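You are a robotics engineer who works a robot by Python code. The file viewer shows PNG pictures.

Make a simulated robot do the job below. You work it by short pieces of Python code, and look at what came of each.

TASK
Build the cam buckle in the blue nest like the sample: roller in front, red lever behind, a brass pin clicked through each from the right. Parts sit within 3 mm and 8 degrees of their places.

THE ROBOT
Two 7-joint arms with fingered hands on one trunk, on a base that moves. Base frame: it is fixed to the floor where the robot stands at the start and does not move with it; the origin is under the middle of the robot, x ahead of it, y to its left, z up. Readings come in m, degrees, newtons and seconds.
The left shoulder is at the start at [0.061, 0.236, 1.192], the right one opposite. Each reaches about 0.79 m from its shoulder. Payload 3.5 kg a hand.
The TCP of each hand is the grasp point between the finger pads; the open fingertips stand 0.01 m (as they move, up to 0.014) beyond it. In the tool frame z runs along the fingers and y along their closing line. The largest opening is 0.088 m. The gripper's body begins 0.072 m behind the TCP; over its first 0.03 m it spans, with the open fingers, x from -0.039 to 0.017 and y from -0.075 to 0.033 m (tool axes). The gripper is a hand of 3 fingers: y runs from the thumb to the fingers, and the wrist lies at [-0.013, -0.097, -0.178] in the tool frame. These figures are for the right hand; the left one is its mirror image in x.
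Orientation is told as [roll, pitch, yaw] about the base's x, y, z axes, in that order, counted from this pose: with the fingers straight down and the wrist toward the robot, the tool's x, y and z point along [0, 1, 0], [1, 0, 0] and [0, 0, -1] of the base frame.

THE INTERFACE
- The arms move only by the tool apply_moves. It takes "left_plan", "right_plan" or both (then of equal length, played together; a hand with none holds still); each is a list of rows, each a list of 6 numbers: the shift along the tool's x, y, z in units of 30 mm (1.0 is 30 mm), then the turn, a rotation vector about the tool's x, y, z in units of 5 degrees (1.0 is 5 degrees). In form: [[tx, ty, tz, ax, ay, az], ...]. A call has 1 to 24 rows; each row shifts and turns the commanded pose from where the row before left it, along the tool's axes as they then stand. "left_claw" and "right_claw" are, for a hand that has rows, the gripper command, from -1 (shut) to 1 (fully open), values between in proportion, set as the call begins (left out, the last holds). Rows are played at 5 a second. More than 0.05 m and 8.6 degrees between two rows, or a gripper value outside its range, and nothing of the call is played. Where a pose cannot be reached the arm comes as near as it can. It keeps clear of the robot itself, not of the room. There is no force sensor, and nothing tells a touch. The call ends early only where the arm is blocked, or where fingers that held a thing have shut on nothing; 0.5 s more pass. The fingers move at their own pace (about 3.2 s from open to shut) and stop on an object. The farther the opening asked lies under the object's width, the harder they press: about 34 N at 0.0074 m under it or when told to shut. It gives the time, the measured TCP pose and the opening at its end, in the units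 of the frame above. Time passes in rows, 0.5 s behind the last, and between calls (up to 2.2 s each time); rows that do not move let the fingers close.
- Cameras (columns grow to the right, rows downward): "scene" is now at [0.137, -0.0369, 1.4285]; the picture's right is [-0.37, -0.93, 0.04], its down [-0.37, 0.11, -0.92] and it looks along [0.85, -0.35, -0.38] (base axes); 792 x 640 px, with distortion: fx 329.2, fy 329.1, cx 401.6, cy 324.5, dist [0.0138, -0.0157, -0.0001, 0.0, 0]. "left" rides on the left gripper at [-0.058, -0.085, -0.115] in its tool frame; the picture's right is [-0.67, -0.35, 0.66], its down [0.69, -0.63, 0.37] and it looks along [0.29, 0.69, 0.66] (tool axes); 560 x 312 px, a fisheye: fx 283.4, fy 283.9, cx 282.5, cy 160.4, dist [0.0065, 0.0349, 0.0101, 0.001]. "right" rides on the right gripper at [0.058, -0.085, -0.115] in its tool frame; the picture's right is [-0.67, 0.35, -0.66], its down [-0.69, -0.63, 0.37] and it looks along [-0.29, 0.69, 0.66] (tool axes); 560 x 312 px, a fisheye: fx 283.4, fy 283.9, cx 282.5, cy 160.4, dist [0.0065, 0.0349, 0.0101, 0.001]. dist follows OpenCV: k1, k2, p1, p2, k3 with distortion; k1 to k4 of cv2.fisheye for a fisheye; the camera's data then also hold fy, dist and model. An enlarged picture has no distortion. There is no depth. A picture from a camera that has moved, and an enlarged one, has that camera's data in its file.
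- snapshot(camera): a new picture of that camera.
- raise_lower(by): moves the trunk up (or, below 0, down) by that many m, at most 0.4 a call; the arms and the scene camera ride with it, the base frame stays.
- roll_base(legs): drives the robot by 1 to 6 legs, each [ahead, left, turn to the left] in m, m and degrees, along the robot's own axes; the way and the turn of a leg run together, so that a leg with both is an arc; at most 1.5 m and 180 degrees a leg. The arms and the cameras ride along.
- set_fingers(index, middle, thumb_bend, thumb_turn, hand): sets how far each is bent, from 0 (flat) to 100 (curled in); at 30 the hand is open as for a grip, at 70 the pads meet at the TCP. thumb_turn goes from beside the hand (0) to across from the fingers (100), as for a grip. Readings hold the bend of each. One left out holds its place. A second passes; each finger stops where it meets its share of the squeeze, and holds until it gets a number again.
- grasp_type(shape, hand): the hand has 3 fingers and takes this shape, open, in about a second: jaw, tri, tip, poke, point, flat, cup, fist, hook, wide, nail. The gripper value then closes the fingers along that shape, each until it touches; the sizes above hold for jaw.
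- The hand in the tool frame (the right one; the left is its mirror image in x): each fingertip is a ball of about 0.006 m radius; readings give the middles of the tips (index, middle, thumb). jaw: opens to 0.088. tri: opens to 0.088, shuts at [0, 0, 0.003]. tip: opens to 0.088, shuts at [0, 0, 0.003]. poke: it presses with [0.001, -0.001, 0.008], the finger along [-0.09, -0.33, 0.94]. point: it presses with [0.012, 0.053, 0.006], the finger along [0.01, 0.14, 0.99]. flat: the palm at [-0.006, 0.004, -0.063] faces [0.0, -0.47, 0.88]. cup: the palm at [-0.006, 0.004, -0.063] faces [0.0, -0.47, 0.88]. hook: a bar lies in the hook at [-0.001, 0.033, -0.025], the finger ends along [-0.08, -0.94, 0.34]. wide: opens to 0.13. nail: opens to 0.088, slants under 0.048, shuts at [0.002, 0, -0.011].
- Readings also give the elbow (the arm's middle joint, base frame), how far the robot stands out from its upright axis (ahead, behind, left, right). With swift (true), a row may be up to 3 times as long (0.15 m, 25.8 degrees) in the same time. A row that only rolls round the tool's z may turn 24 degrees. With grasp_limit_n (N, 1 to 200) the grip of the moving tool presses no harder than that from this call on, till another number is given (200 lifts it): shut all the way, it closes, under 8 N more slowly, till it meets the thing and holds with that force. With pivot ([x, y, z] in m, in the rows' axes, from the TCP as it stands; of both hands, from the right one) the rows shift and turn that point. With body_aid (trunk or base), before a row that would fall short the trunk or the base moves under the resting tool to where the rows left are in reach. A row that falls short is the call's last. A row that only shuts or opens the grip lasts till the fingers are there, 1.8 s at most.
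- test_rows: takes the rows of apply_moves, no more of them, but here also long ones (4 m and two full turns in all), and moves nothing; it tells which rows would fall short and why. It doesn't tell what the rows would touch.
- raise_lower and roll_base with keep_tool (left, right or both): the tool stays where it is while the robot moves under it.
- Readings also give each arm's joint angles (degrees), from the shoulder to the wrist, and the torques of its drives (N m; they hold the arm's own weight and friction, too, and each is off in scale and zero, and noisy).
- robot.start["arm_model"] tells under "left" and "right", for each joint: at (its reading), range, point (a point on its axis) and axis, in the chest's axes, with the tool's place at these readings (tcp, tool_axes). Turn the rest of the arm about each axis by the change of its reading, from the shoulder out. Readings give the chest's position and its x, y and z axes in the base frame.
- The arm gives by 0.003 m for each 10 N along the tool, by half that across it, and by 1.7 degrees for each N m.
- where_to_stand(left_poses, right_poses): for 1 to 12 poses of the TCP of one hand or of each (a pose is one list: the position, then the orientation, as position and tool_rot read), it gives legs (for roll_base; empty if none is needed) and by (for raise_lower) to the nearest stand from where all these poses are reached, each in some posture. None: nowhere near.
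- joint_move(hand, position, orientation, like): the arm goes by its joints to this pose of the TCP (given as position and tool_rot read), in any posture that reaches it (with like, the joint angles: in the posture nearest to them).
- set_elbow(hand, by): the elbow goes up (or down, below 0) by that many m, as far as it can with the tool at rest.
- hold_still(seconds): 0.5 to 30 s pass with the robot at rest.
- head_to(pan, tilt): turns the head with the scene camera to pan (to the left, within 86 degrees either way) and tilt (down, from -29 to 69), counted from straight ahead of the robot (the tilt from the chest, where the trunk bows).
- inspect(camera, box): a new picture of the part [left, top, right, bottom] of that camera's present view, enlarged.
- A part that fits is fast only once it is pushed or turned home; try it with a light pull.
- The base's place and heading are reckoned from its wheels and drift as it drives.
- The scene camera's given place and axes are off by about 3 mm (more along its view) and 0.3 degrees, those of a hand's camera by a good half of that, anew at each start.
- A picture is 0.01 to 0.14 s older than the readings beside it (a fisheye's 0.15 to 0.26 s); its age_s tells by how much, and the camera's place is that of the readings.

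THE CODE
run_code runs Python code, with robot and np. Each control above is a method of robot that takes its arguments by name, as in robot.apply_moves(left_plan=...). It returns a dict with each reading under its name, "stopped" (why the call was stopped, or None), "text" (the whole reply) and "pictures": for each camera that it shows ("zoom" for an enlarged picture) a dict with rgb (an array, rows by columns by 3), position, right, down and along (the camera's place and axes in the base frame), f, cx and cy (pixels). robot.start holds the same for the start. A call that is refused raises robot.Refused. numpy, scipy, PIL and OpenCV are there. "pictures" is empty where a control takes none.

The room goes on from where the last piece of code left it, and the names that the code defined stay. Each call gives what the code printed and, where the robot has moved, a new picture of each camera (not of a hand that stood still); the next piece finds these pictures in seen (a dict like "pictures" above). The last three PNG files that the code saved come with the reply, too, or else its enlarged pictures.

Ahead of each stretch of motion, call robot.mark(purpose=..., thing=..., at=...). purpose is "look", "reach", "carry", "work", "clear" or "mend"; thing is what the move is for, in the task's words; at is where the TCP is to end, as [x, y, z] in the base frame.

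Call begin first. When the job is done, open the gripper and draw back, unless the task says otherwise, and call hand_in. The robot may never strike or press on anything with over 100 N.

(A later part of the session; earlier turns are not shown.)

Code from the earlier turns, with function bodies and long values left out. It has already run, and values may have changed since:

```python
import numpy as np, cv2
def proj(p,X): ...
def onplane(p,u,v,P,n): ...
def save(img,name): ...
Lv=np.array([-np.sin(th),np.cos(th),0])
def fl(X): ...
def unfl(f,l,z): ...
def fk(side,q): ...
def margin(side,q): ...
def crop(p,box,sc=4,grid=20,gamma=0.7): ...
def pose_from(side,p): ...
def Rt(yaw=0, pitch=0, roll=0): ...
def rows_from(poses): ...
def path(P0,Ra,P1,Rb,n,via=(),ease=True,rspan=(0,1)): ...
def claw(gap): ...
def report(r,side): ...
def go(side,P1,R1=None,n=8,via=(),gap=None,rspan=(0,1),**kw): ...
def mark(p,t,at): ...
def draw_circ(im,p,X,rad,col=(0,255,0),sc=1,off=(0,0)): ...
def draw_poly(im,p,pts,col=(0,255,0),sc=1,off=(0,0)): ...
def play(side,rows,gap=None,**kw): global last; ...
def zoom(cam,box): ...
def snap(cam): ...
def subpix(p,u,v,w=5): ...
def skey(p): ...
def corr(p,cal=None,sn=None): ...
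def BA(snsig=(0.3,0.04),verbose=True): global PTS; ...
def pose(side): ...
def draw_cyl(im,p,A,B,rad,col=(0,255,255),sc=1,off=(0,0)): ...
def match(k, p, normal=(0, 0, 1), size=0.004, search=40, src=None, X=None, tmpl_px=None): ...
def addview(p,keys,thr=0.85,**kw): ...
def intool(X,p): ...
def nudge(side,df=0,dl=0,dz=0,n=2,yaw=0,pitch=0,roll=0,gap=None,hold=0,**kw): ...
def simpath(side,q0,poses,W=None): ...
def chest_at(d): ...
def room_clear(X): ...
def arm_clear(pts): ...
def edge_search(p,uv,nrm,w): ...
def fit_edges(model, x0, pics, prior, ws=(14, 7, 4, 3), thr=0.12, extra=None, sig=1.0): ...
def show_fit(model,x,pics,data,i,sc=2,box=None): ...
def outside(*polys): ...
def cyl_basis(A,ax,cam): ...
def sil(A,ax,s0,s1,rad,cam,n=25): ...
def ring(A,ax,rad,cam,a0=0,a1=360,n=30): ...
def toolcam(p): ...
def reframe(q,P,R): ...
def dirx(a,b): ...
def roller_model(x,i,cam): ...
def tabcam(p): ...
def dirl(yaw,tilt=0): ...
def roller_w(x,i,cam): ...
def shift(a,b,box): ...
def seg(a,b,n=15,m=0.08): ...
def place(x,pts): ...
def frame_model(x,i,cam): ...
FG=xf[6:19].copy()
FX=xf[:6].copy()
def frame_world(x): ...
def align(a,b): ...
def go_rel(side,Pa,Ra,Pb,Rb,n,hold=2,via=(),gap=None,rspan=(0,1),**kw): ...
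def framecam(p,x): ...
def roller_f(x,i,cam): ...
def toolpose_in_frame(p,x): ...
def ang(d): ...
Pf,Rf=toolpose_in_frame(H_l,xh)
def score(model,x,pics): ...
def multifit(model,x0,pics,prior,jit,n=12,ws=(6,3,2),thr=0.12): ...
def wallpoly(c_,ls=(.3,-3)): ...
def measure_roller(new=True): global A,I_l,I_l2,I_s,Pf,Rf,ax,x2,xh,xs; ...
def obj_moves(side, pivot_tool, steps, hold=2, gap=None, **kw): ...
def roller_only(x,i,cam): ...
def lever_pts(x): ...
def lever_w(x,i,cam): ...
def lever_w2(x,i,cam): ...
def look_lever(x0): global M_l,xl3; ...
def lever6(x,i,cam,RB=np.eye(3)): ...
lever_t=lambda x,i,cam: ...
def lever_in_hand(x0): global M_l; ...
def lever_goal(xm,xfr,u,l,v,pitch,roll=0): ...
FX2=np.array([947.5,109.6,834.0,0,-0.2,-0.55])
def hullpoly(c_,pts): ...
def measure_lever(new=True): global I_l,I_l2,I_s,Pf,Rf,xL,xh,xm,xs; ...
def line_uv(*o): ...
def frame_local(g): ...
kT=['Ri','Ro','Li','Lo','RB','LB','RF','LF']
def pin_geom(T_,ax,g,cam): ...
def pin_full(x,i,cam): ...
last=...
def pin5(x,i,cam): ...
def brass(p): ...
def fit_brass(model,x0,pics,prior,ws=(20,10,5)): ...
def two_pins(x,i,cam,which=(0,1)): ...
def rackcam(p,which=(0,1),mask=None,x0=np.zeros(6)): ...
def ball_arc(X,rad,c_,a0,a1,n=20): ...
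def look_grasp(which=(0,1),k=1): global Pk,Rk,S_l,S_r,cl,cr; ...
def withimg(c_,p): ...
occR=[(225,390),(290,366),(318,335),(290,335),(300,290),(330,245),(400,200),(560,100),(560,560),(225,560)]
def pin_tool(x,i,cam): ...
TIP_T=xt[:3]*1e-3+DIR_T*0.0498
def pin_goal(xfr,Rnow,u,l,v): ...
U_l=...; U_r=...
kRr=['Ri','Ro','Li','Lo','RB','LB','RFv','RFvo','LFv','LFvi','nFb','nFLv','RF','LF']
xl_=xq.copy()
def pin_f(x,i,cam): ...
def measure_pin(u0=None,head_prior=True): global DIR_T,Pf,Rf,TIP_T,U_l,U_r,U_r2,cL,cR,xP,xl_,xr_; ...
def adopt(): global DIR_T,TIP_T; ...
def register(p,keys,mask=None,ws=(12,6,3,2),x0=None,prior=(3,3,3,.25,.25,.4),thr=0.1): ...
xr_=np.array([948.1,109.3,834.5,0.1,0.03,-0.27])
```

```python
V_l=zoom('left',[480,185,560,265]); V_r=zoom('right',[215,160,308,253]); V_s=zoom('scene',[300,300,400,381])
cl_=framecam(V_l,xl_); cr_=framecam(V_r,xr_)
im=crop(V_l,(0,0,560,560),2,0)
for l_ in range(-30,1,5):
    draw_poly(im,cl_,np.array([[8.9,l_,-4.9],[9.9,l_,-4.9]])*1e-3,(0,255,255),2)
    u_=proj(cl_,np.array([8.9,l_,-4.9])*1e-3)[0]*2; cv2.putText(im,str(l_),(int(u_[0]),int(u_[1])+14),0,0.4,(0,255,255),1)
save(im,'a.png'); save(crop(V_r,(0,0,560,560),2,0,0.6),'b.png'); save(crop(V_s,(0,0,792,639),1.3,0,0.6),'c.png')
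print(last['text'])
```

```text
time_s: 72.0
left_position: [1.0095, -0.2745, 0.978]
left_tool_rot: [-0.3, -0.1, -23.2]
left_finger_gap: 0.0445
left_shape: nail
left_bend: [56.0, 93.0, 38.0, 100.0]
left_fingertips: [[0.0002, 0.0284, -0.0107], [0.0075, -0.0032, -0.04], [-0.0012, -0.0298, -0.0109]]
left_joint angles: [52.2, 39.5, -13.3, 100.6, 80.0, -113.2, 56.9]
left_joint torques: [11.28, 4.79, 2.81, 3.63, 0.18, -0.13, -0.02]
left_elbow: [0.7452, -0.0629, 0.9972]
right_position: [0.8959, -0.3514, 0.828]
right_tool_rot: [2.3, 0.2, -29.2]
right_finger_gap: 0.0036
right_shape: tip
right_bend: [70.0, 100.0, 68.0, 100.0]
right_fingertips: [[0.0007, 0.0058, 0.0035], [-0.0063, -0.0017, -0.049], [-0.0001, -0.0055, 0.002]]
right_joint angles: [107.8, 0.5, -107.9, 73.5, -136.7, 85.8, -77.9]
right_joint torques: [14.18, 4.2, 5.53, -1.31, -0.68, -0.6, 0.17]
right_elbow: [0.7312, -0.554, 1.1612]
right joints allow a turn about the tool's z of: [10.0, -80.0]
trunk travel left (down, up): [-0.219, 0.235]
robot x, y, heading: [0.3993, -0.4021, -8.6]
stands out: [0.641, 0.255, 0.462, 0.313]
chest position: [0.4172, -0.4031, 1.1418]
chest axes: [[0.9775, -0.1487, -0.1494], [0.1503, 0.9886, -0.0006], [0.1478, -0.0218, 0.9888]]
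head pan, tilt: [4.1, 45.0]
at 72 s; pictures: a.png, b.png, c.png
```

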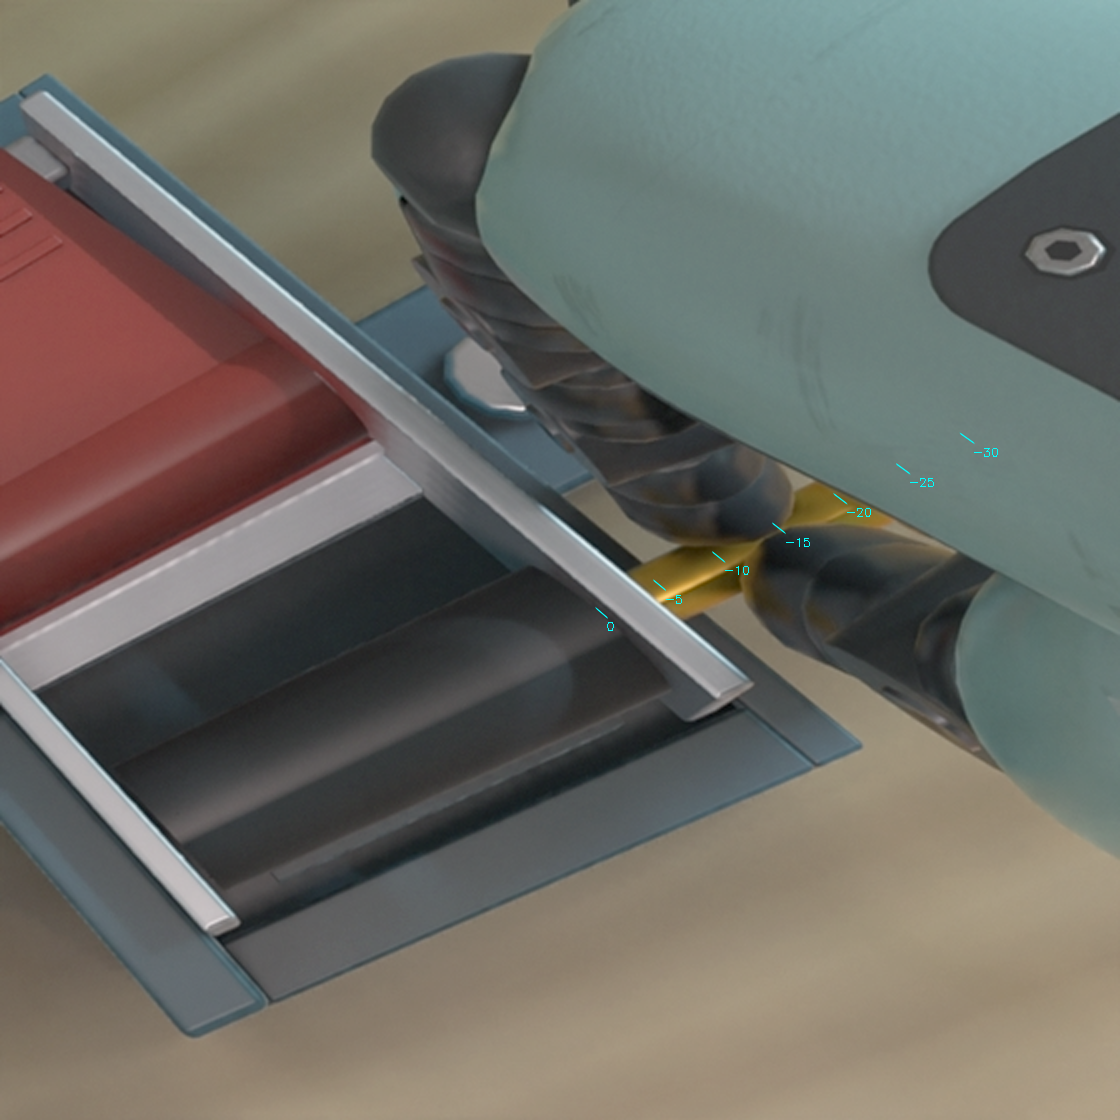

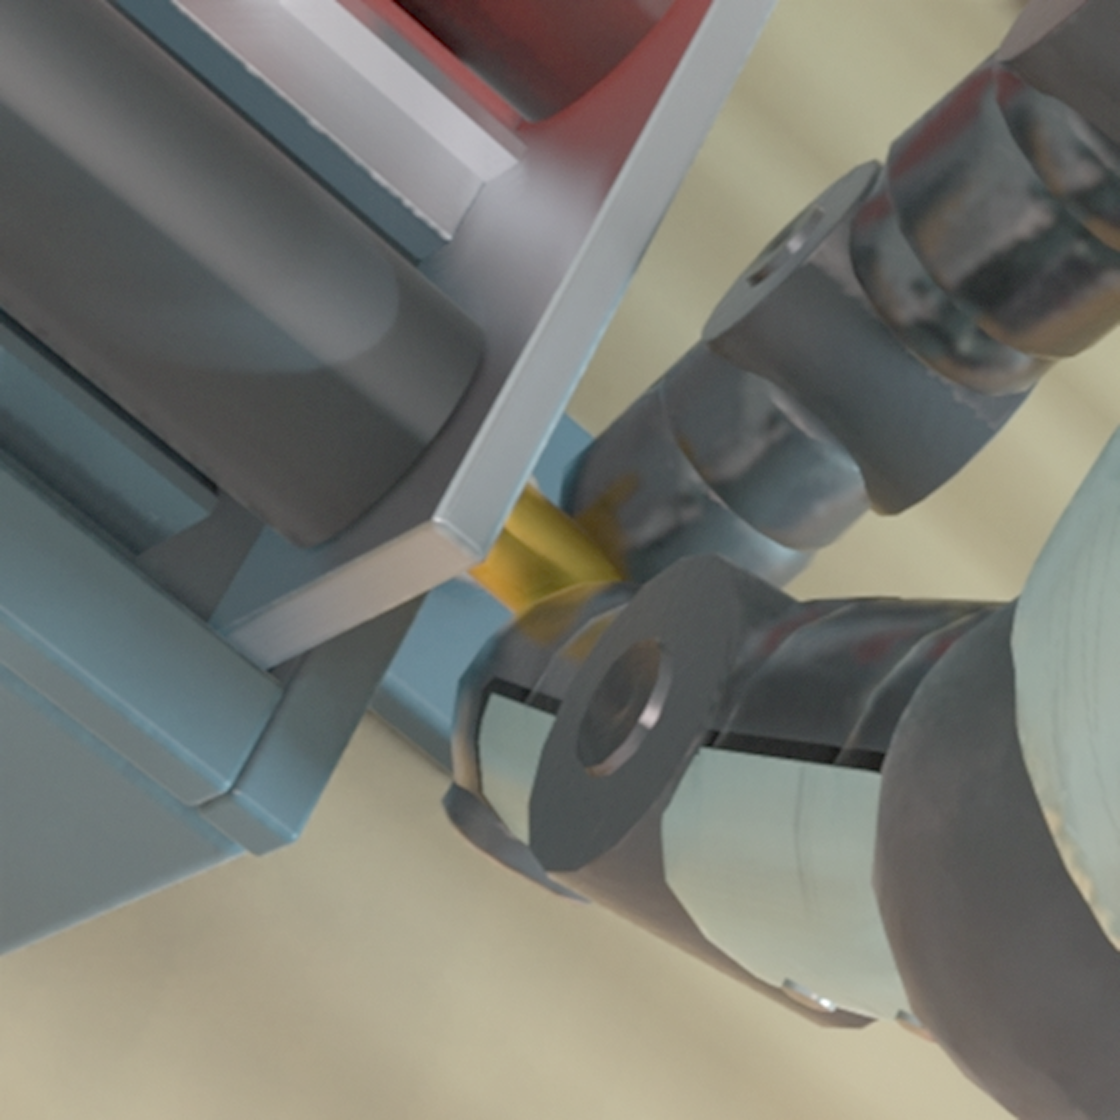

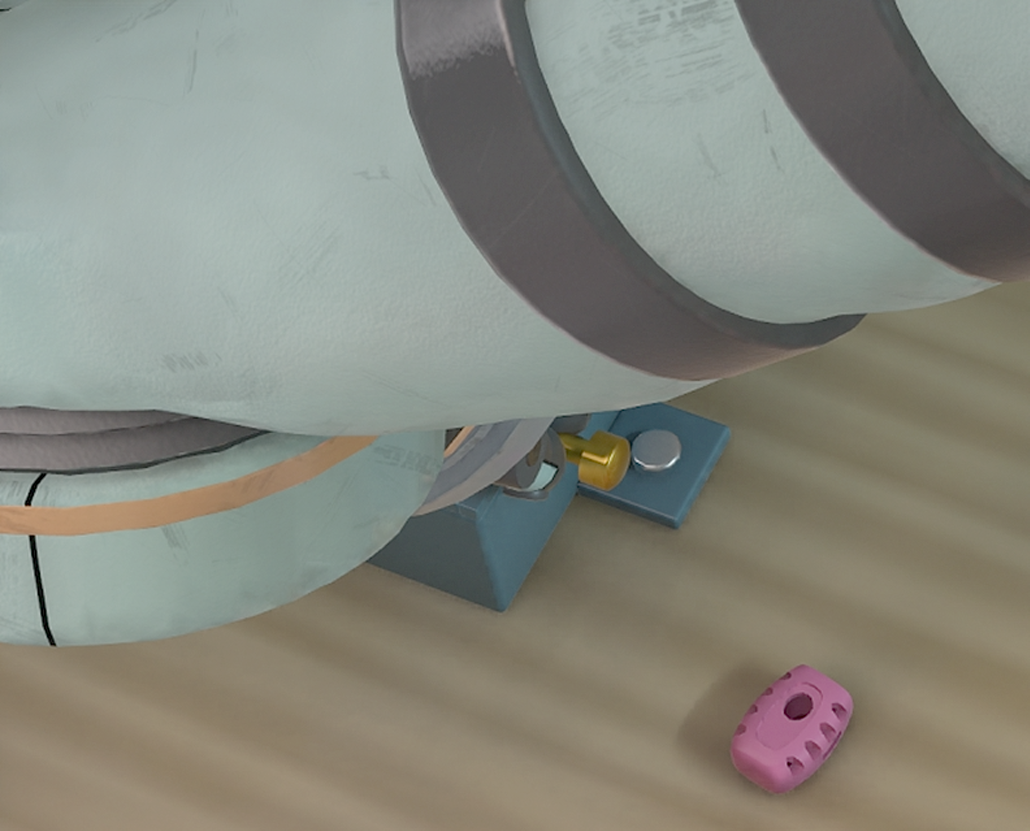

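```python
cs_=framecam(V_s,FX2); print('head end by scene',onplane(cs_,618/1.3,463/1.3,[0.0089,0,-0.0097],[0.5,0,-0.85])*1e3, 'tool',Pf*1e3)
mark('reach','brass pin',unfl(0.957,0.067,0.828))
play('right',[[0.]*6],gap=0.017)
obj_moves('right',[0,0,0],[(4,-0.2,-28,0,0,0,0)],hold=0)
W_l=zoom('left',[480,185,560,265]); W_r=zoom('right',[195,140,308,253])
save(np.hstack([crop(W_l,(0,0,560,560),1.25,0),crop(W_r,(0,0,560,560),1.25,0)]),'a.png')
```

```text
head end by scene [  8.7474 -29.6145  -9.7898] tool [  8.6944 -15.0044  -7.1991]
t 73.5 stopped None | pose [0.9565 0.0963 0.8272] [ 2.43  0.19 -2.2 ] | read [0.956  0.0965 0.8281] [2.3, 0.1, -28.9]
  gap 0.0185 bend [62.0, 94.0, 62.0, 100.0] tips [[-0.0007, 0.0136, 0.0033], [-0.007, -0.0029, -0.0402], [-0.0003, -0.014, 0.0008]]
  q [107.8, 0.3, -107.9, 73.3, -136.7, 85.7, -77.8] tau [13.53, 5.34, 4.41, -1.0, -0.3, 0.22, 0.02] elbow [ 0.9017 -0.1615  1.1588] chest [0.4184, -0.4024, 1.1421]
t 74.7 stopped None | pose [0.9574 0.067  0.827 ] [ 2.56  0.12 -2.09] | read [0.9576 0.0672 0.8261] [2.5, 0.0, -29.0]
  gap 0.0186 bend [62.0, 93.0, 61.0, 100.0] tips [[-0.0007, 0.0136, 0.0033], [-0.0074, -0.0024, -0.0401], [-0.0003, -0.014, 0.0008]]
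  q [108.4, 5.0, -109.2, 82.1, -138.8, 85.8, -73.2] tau [13.31, 4.38, 4.54, -1.35, -0.23, 0.28, -0.01] elbow [ 0.9176 -0.1781  1.1739] chest [0.4183, -0.4027, 1.1421]
at 75 s; pictures: scene, right, a.png
```

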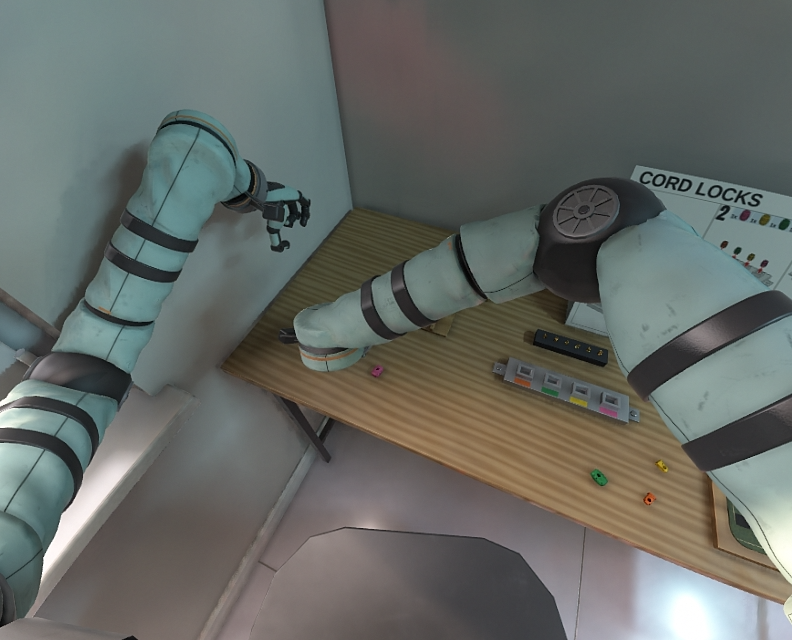

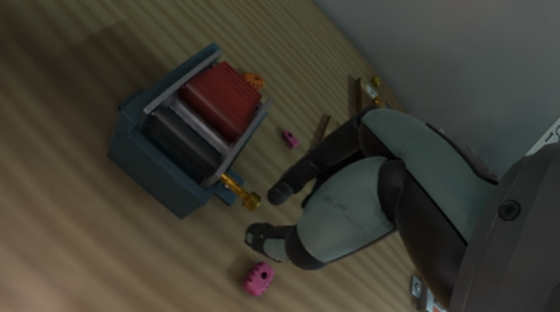

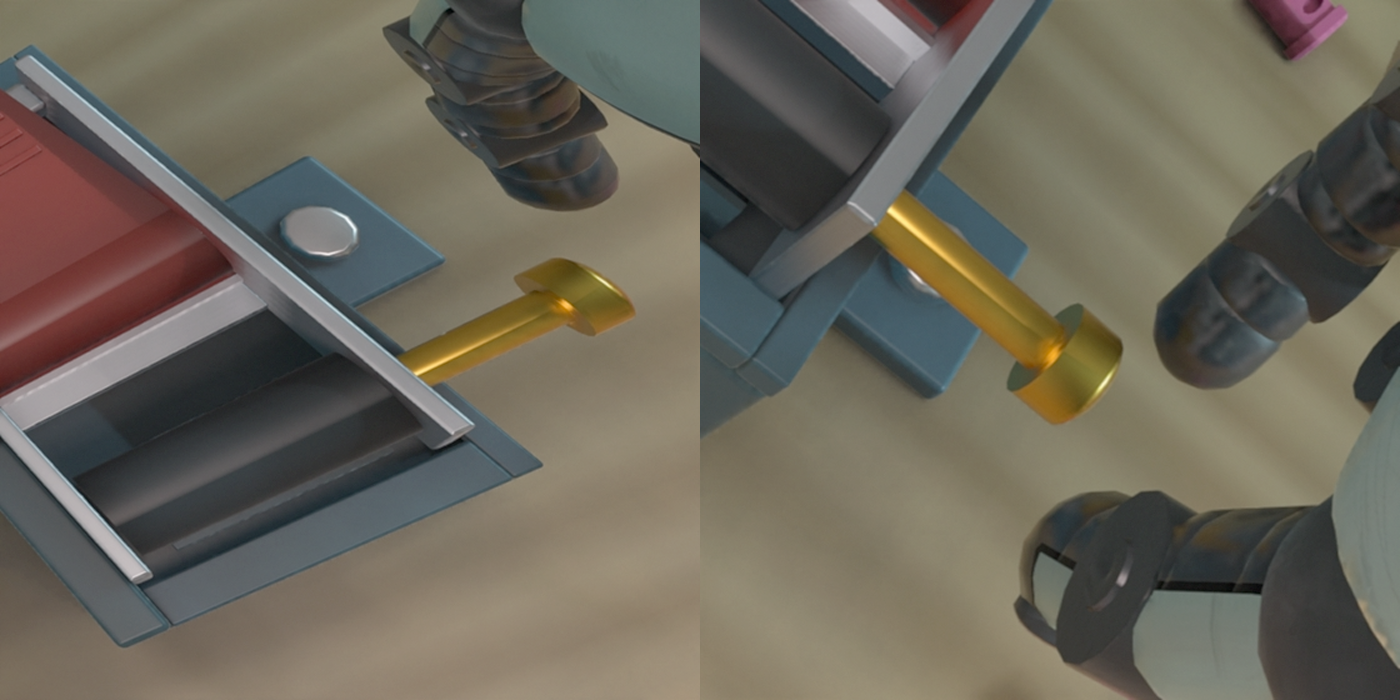

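```python
play('right',[[0.]*6],gap=0.0,grasp_limit_n=20)
tau0=np.array(last['right_joint torques'])
def reg_both():
    global xr_,xl_,cR,cL,Pf,Rf,U_r,U_r2,U_l
    pr=snap('right'); xr0=np.array([948.4,109.3,835.0,0.15,0.0,-0.27]); O,RF=frame_world(xr0)
    uv=proj(corr(pr),[O+RF@np.array([u,l,v])*1e-3 for u in(-7,79) for l in(-8,53) for v in(0,-53)]); a=uv.min(0)-4; b=uv.max(0)+4; S_=min(max(b-a),300); a=np.clip(a,0,[560-S_,312-S_])
    U_r2=zoom('right',[a[0],a[1],a[0]+S_,a[1]+S_]); U_r=zoom('right',[180,105,340,265]); U_l=zoom('left',[425,160,560,295])
    xr_=register(U_r2,kRr,x0=xr0,prior=(3,3,3,.15,.15,.3),ws=(14,7,3,2)); i1=register.show(1.25)
    xl_=register(U_l,kT,x0=np.array([947.5,109.7,833.1,0.05,-0.3,-0.32]),prior=(3,3,3,.15,.15,.3),ws=(12,6,3,2)); i2=register.show(1.25); save(np.hstack([i1,i2]),'a.png')
    cR,cL=framecam(U_r,xr_),framecam(U_l,xl_); Pf,Rf=toolpose_in_frame(U_r,xr_)
    print('tool in frame',Pf*1e3,'pinch middle',Pf*1e3+Rf@np.array([-0.3,0.3,2.3]))
inside=lambda c_: hullpoly(c_,np.array([[u,l,v] for u in(-.3,73) for l in(48,-3.4) for v in(.2,-14)])*1e-3)
def free_pin(x0,prior=(1,2,1,2,2)):
    pp=[(cR,outside(occR,inside(cR))),(cL,outside(inside(cL)))]
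    x,d=fit_brass(pin_f,x0,pp,prior,ws=(16,8,4))
    save(np.hstack([show_fit(pin_f,x,pp,d,0,2.5,(120,180,400,460)),show_fit(pin_f,x,pp,d,1,2.5,(280,60,560,340))]),'b.png')
    print('head end',x[:3]-dirl(x[3],x[4])*52.6); return x
reg_both(); xP=free_pin([9,21,-9.8,0,0])
```

```text
t 76.2 stopped None | pose [0.9566 0.0678 0.8262] [ 2.42  0.19 -2.09] | read [0.9573 0.0675 0.8261] [2.3, 0.1, -29.0]
  gap 0.0 bend [70.0, 94.0, 70.0, 100.0] tips [[0.0016, 0.0019, 0.0025], [-0.0066, -0.0019, -0.0414], [-0.0005, -0.005, 0.0028]]
  q [108.4, 4.9, -109.1, 82.0, -138.7, 85.9, -73.3] tau [13.57, 5.02, 4.66, -1.01, -0.27, 0.22, 0.01] elbow [ 0.9176 -0.1781  1.1739] chest [0.4183, -0.4025, 1.1421]
best 106.4 [948.33 108.83 835.06   0.28   0.05  -0.33]
best 69.6 [947.41 109.58 833.23   0.08  -0.39  -0.32]
tool in frame [  8.5587 -40.9932  -8.6379] pinch middle [  8.8465 -41.2158 -10.9483]
fit [ 9.29 22.99 -9.95 -0.33  0.7 ] sd [0.22 0.05 0.45 0.3  0.63] n 125 med 0.22
head end [  8.9802 -29.6031 -10.5917]
at 76 s; pictures: scene, right, a.png, b.png
```

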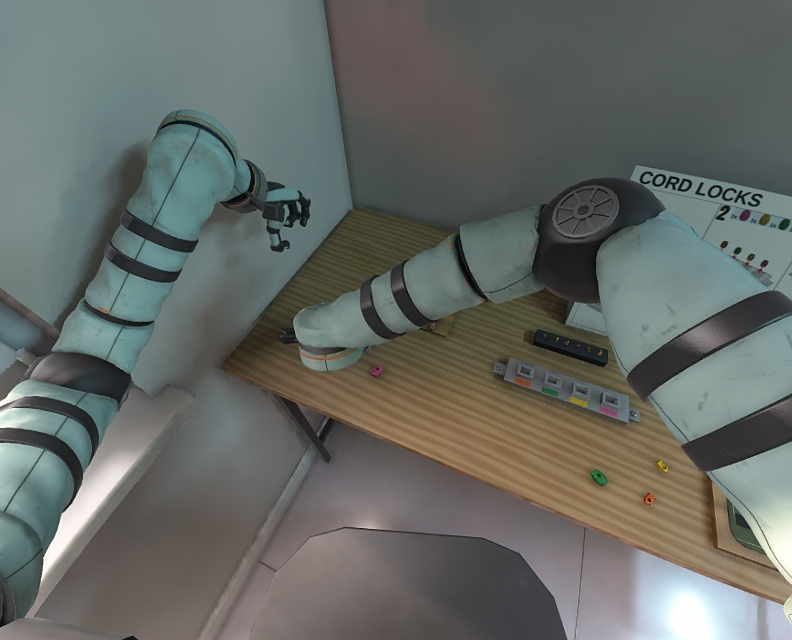

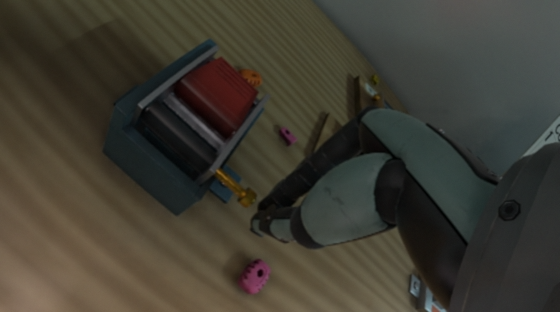

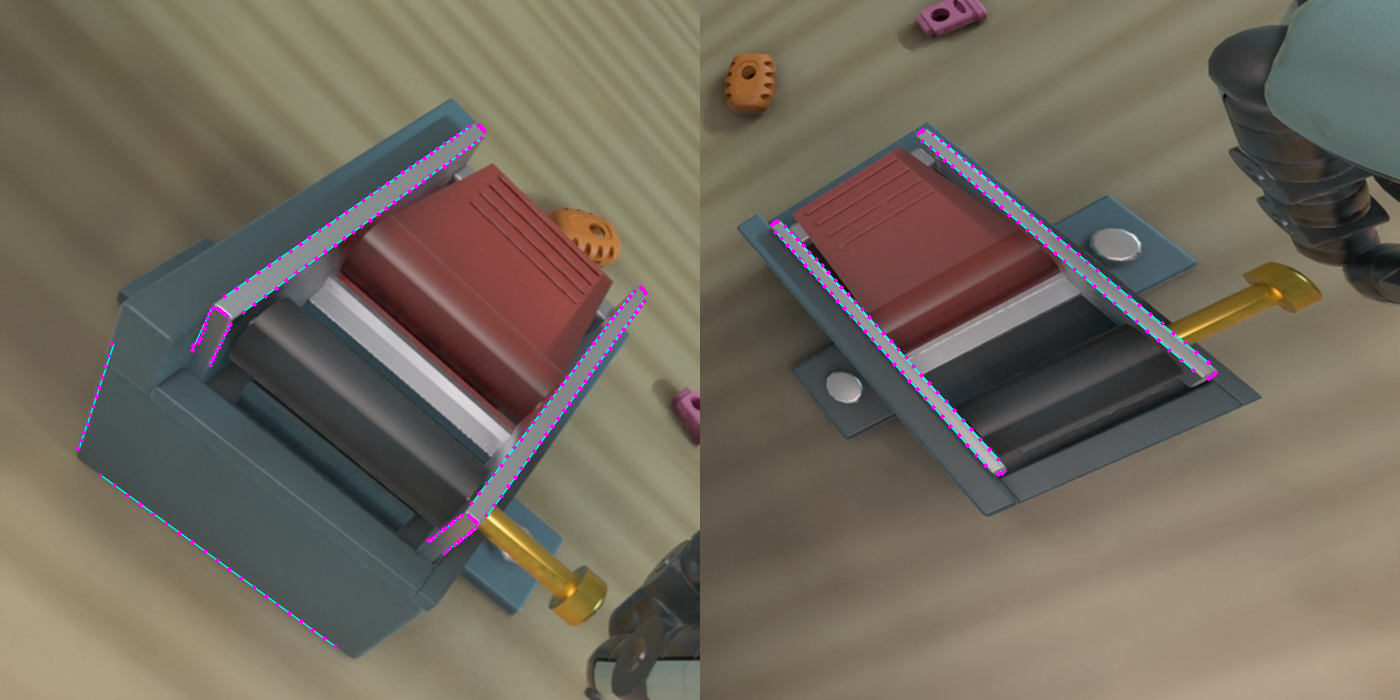

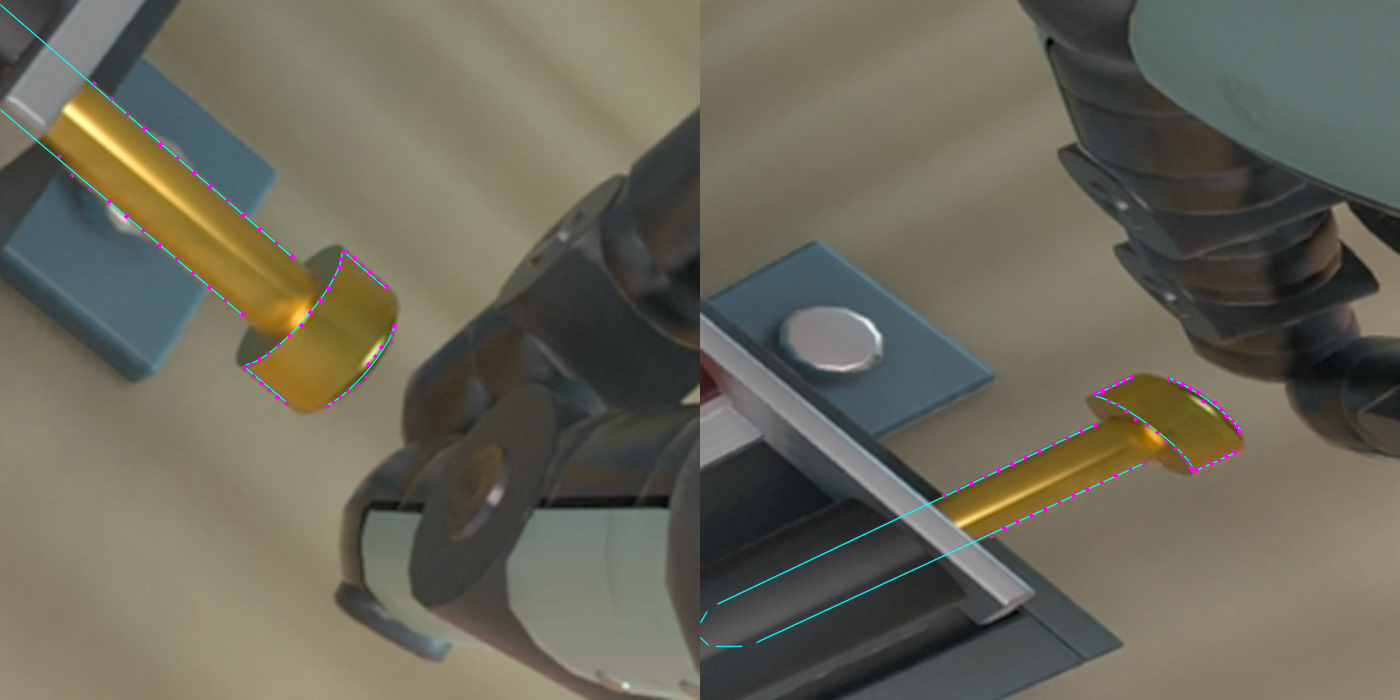

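```python
def force(side='right'):
    C=np.array(last['chest axes']).T; p,Rr,pts,ax_=fk(side,last[side+'_joint angles']); J=np.cross(ax_,p-pts)
    w=np.array([.3,.3,.3,.4,1,1,1]); F=np.linalg.lstsq(J*w[:,None],(np.array(last[side+'_joint torques'])-tau0)*w,rcond=None)[0]
    print('force (f,l,z)',fl(C@F).round(1))
mark('work','brass pin',unfl(0.958,0.096,0.827))
obj_moves('right',[0,0,0],[(2,1.3,4,0.9,0,0,0),(4,0,7,0,0,0,0)],hold=2); force()
reg_both(); xP=free_pin([9,27,-9.8,0,0],prior=(1,4,1,2,2))
```

```text
t 78.3 stopped None | pose [0.9609 0.0785 0.8306] [ 2.48 -0.06 -2.19] | read [0.9621 0.0791 0.8301] [2.5, -0.2, -29.2]
  gap 0.0 bend [70.0, 99.0, 72.0, 100.0] tips [[0.002, 0.0019, 0.0034], [-0.0073, -0.0022, -0.0477], [-0.0062, 0.0016, -0.001]]
  q [108.6, 3.4, -108.6, 78.5, -137.5, 85.7, -75.3] tau [11.21, -0.1, 6.12, 1.48, 0.78, -0.53, -0.08] elbow [ 0.9133 -0.1747  1.1712] chest [0.4185, -0.4037, 1.1429]
force (f,l,z) [-7.2  2.6 -4.6]
best 103.1 [947.81 108.14 835.83   0.45  -0.29  -0.91]
best 73.6 [947.01 109.32 832.89   0.07  -0.29  -1.07]
tool in frame [ 13.5157 -29.4826  -5.0594] pinch middle [ 13.8019 -29.7081  -7.3696]
fit [ 8.99 25.14 -9.15 -1.55  1.86] sd [0.28 0.08 0.64 0.4  0.91] n 93 med 0.29
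head end [  7.566  -27.4118 -10.8577]
at 79 s; pictures: scene, right, a.png, b.png
```

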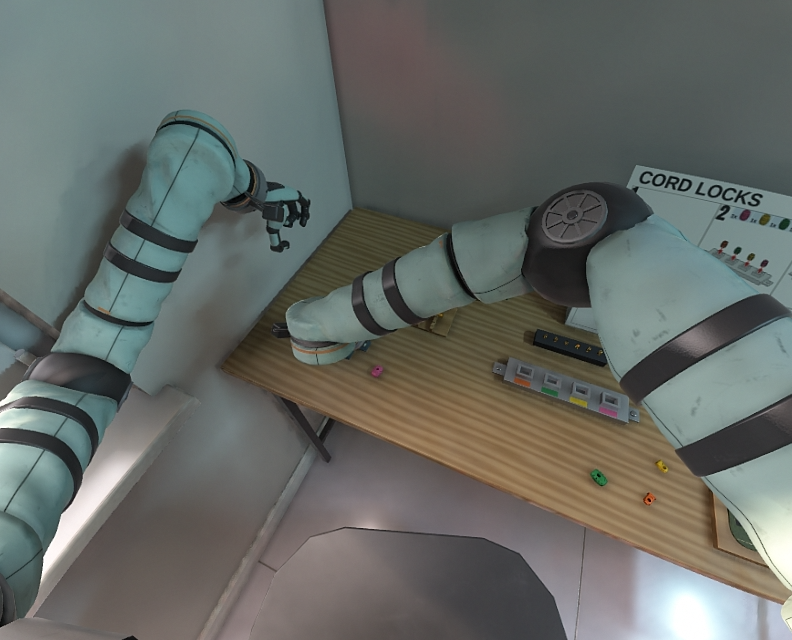

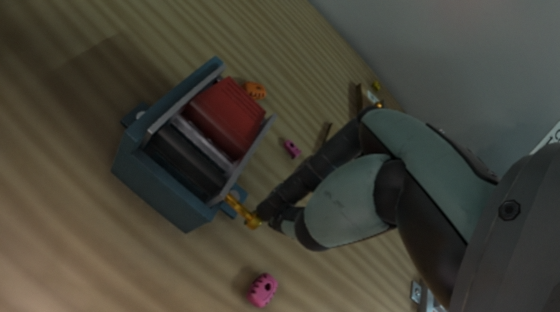

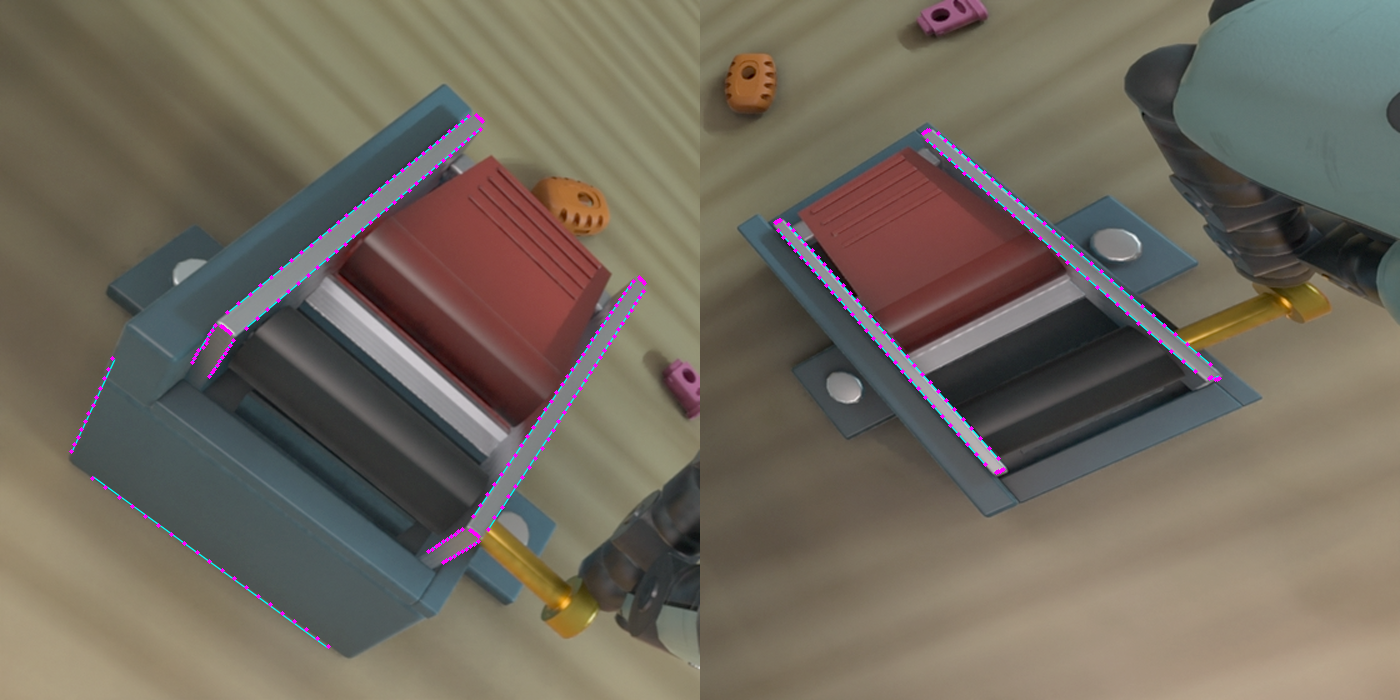

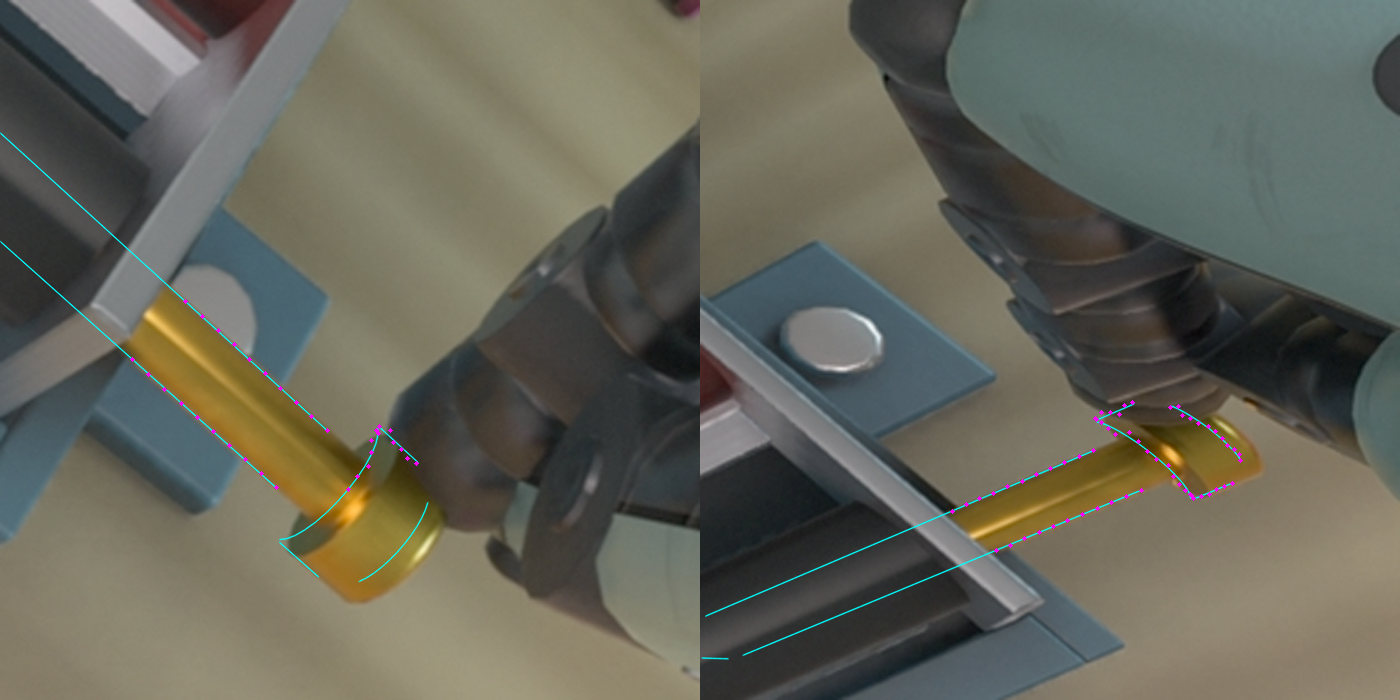

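```python
mark('mend','brass pin',unfl(0.958,0.060,0.828))
obj_moves('right',[0,0,0],[(3,0,-19,0,0,0,0)],hold=1)
keep=last,tau0
last=dict(last); last['right_joint angles']=[107.8,0.5,-107.9,73.5,-136.7,85.8,-77.9]; last['right_joint torques']=[14.18,4.2,5.53,-1.31,-0.68,-0.6,0.17]; tau0=np.array([13.53,5.34,4.41,-1.0,-0.3,0.22,0.02]); force()
last,tau0=keep
reg_both(); xP=free_pin([9,23,-9.8,0,0],prior=(1,3,1,2,2))
P,R=pose('right'); C=np.array(last['chest axes']).T; c=np.array(last['chest position'])
for nm,R1 in [('roll55',Rt(0,0,55)),('roll55 yaw-20',Rt(-20,0,55)),('yaw80 pitch-45',Rt(80,-45,0)),('yaw60 pitch-40 roll25',Rt(60,-40,25))]:
    pp=path(P,R,P,R1,30)+path(P,R1,P+0.04*Lv,R1,10); o=simpath('right',last['right_joint angles'],pp)
    print(nm,'finger dir',fl(R1@np.array([-0.09,-0.33,0.94])).round(2),'push in tool',(R1.T@Lv).round(2),'wrist',fl(R1@np.array([-0.013,-0.097,-0.178])).round(3),'cam',fl(R1@np.array([.058,-.085,-.115])).round(3),o[-1][0].round(0),round(min(margin('right',x[0]) for x in o)),o[-1][1].round(2))
    print('   ',robot.test_rows(right_plan=rows_from(path(P,R,P,R1,14)+[(P+0.04*Lv,R1)]))['text'].split('\n')[0])
```

```text
t 79.6 stopped None | pose [0.9595 0.0609 0.8299] [ 2.41  0.1  -1.99] | read [0.9584 0.0597 0.8292] [2.5, 0.0, -29.0]
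  gap 0.0 bend [72.0, 97.0, 74.0, 100.0] tips [[0.0047, -0.0009, 0.0021], [-0.0071, -0.0033, -0.045], [-0.0039, -0.0021, -0.0012]]
  q [108.9, 6.3, -109.5, 84.2, -138.9, 85.7, -72.4] tau [13.68, 4.48, 4.66, -1.21, -0.23, 0.28, 0.0] elbow [ 0.921  -0.1842  1.1742] chest [0.4187, -0.4035, 1.1419]
force (f,l,z) [-0.1  5.1 -1. ]
best 101.3 [950.27 107.95 836.46   0.21  -0.15  -0.84]
best 69.0 [947.37 109.46 832.93   0.09  -0.38  -0.83]
tool in frame [  9.9434 -46.8955  -6.4342] pinch middle [ 10.2289 -47.1132  -8.7452]
fit [ 9.29 23.34 -9.95 -0.55  0.45] sd [0.22 0.04 0.45 0.3  0.62] n 126 med 0.25
head end [  8.7823 -29.2533 -10.3581]
roll55 finger dir [-0.33  0.72 -0.61] push in tool [ 0.57 -0.    0.82] wrist [-0.097 -0.153  0.091] cam [-0.085 -0.061  0.113] [  88.   19. -108.   97. -201.   75.  -19.] -42 [ 0.96 -0.27  1.08]
    right hand would fall short: row 9, 10, 11, 12 (row 9: joint 5 at its end (1 is at the shoulder); short by 0.0 m and 5.0 degrees; another posture of the arm reaches the last pose; with body_aid the robot looks for a place from which the rows are in reach)
roll55 yaw-20 finger dir [-0.06  0.79 -0.61] push in tool [ 0.54 -0.34  0.77] wrist [-0.144 -0.111  0.091] cam [-0.101 -0.028  0.113] [  97.    5. -114.   92. -191.   97.  -12.] -30 [ 0.93 -0.2   1.11]
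    right hand would fall short: row 10, 11, 12 (row 10: the arm would meet the robot's body; short by 0.0 m and 4.0 degrees; another posture of the arm reaches the last pose; with body_aid the robot looks for a place from which the rows are in reach)
yaw80 pitch-45 finger dir [ 0.16  0.41 -0.9 ] push in tool [0.17 0.7  0.7 ] wrist [-0.021 -0.194  0.057] cam [-0.082 -0.129  0.021] [ 100.   15. -133.   89. -249.   67.  -35.] -89 [ 0.96 -0.24  1.14]
    right hand would fall short: row 6, 7, 8, 9, 10, 11, 12, 13, 14, 15 (row 6: the arm would meet the robot's body; short by 0.0 m and 5.0 degrees; another posture of the arm reaches the last pose; with body_aid the robot looks for a place from which the rows are in reach)
yaw60 pitch-40 roll25 finger dir [-0.11  0.43 -0.89] push in tool [0.22 0.66 0.72] wrist [-0.012 -0.195  0.057] cam [-0.077 -0.126  0.044] [  88.   24. -116.   88. -251.   48.  -21.] -91 [ 0.97 -0.29  1.09]
    right hand would fall short: row 6, 7, 8, 9, 10, 11, 12, 13, 14, 15 (row 6: the arm would meet the robot's body; short by 0.0 m and 3.0 degrees; another posture of the arm reaches the last pose; with body_aid the robot looks for a place from which the rows are in reach)
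at 80 s; pictures: scene, right, a.png, b.png
```

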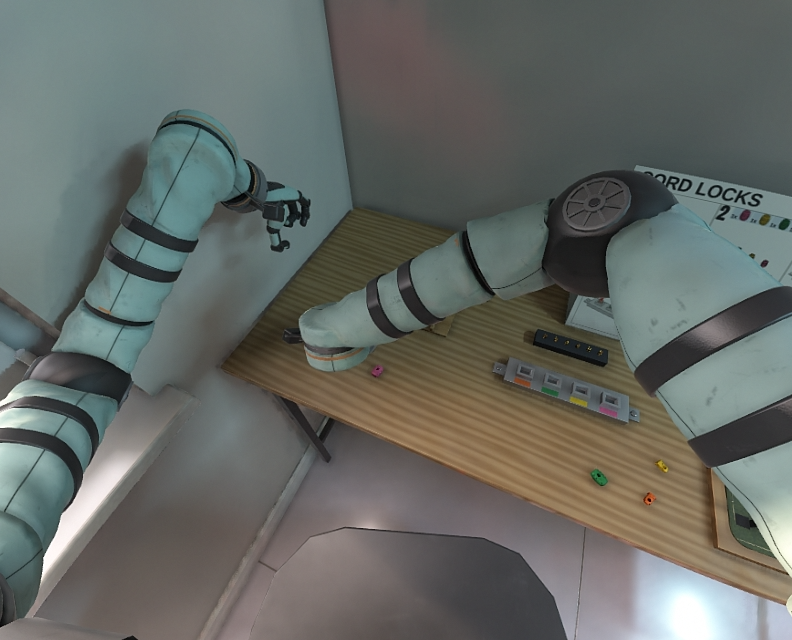

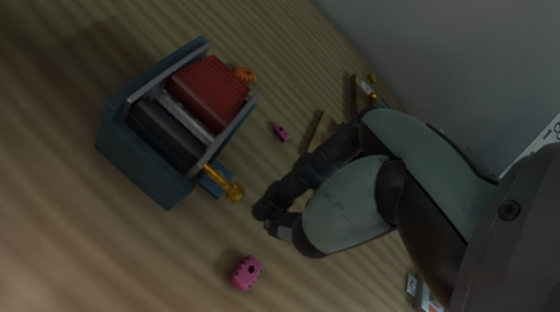

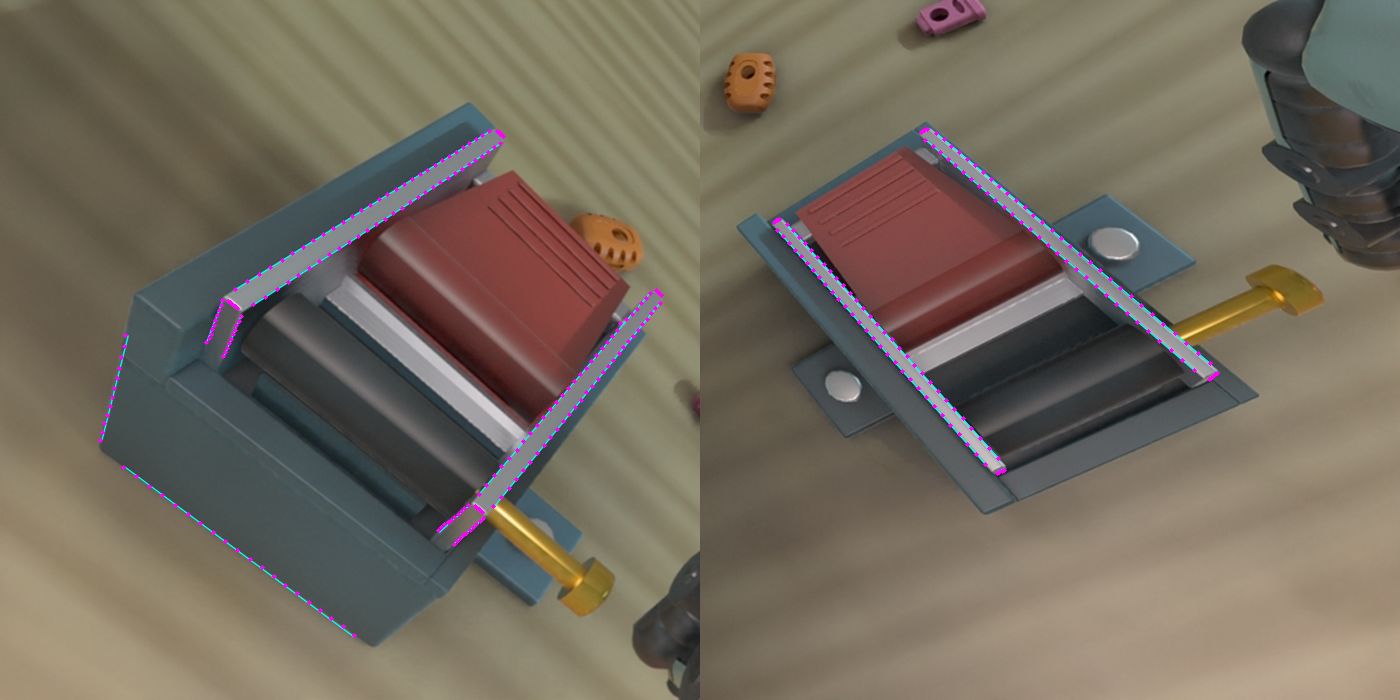

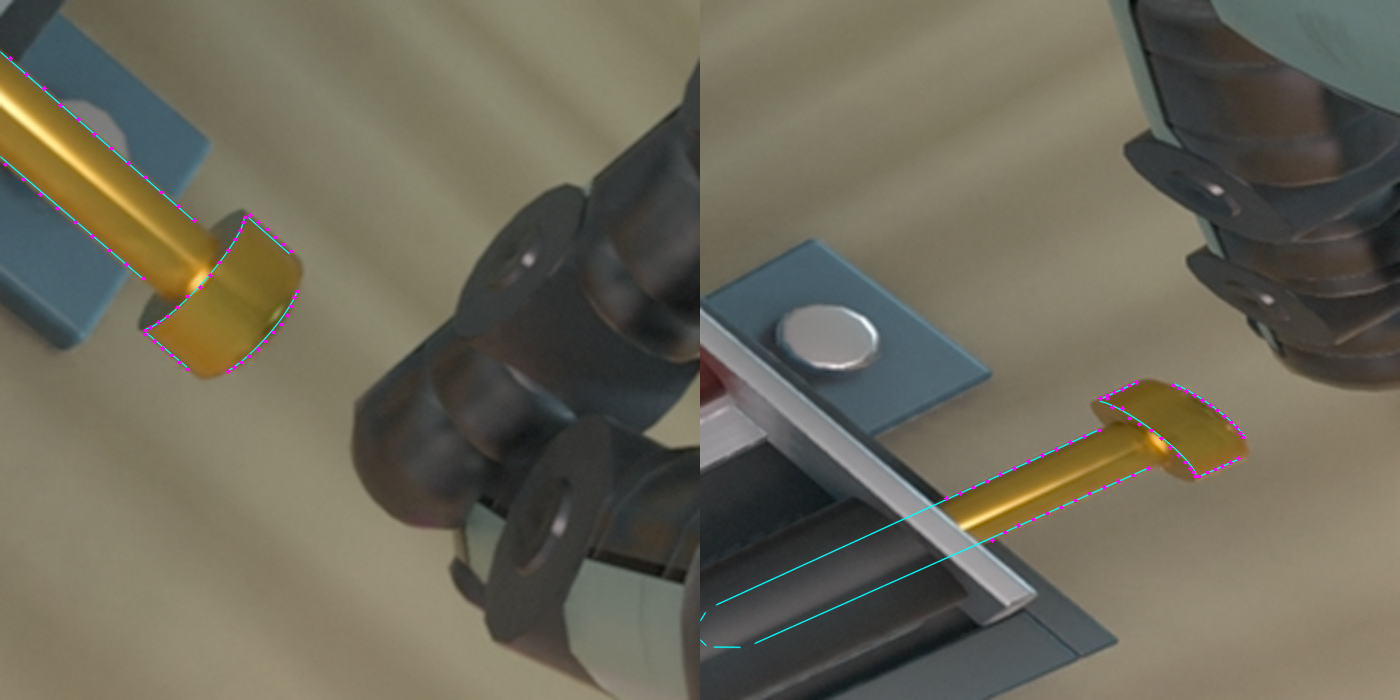

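```python
def fit_ball(x0,arcs,boxes=((200,280,420,500),(340,80,560,300))):
    pics=[(cR,None),(cL,None)]
    m=lambda x,i,cam:[ball_arc(x[:3]*1e-3,x[3]*1e-3,pics[i][0],*arcs[i])]
    x,d=fit_edges(m,x0,pics,[1,1,1,.1],ws=(10,6,3,2)); print('ball in tool',Rf.T@(x[:3]-Pf*1e3))
    save(np.hstack([show_fit(m,x,pics,d,0,3,boxes[0]),show_fit(m,x,pics,d,1,3,boxes[1])]),'c.png'); return x
b=fit_ball(np.r_[Pf*1e3+Rf@(np.array(last['right_fingertips'][0])*1e3+[-0.7,0.5,-0.8]),5.75],[(70,200),(70,170)])
tau0=np.array(last['right_joint torques'])*0.5+0.5*np.array([13.57,5.02,4.66,-1.01,-0.27,0.22,0.01])
he=xP[:3]-dirl(xP[3],xP[4])*52.6; d_=np.array([8.9,he[1]-5.75-1.5,-10.1])-b[:3]; print(d_)
mark('work','brass pin',unfl(0.958,0.091,0.828))
obj_moves('right',[0,0,0],[(2,*d_,0,0,0),(4,0,6,0,0,0,0)],hold=2); force()
reg_both(); xP=free_pin([9,25,-9.8,0,0],prior=(1,4,1,2,2))
```

```text
fit [  9.13 -43.15  -7.14   5.85] sd [0.16 0.1  0.26 0.11] n 37 med 0.25
ball in tool [ 3.6952 -0.8902  0.8548]
[-0.2252  6.6498 -2.9567]
t 81.6 stopped None | pose [0.9584 0.0705 0.8259] [ 2.28  0.15 -2.1 ] | read [0.9583 0.072  0.8252] [2.3, 0.1, -29.0]
  gap 0.0 bend [71.0, 97.0, 65.0, 100.0] tips [[0.0047, -0.0009, 0.0021], [-0.0071, -0.0033, -0.045], [-0.0044, -0.0034, -0.0018]]
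  q [108.3, 3.9, -109.3, 80.1, -137.9, 85.4, -74.0] tau [14.65, 3.81, 6.4, -1.77, -0.92, -0.76, 0.18] elbow [ 0.9134 -0.1766  1.1642] chest [0.4181, -0.4038, 1.1409]
force (f,l,z) [ 0.2  6.4 -0.6]
best 112.6 [948.88 107.83 836.2    0.21  -0.09  -0.28]
best 69.6 [948.2  109.05 833.17   0.08  -0.37  -0.42]
tool in frame [  9.7167 -37.3569 -10.1934] pinch middle [ 10.0002 -37.583  -12.5039]
fit [ 9.06 23.47 -9.77 -0.24  0.92] sd [0.22 0.05 0.45 0.3  0.62] n 121 med 0.28
head end [  8.8407 -29.1213 -10.6205]
at 82 s; pictures: scene, right, c.png, a.png, b.png
```

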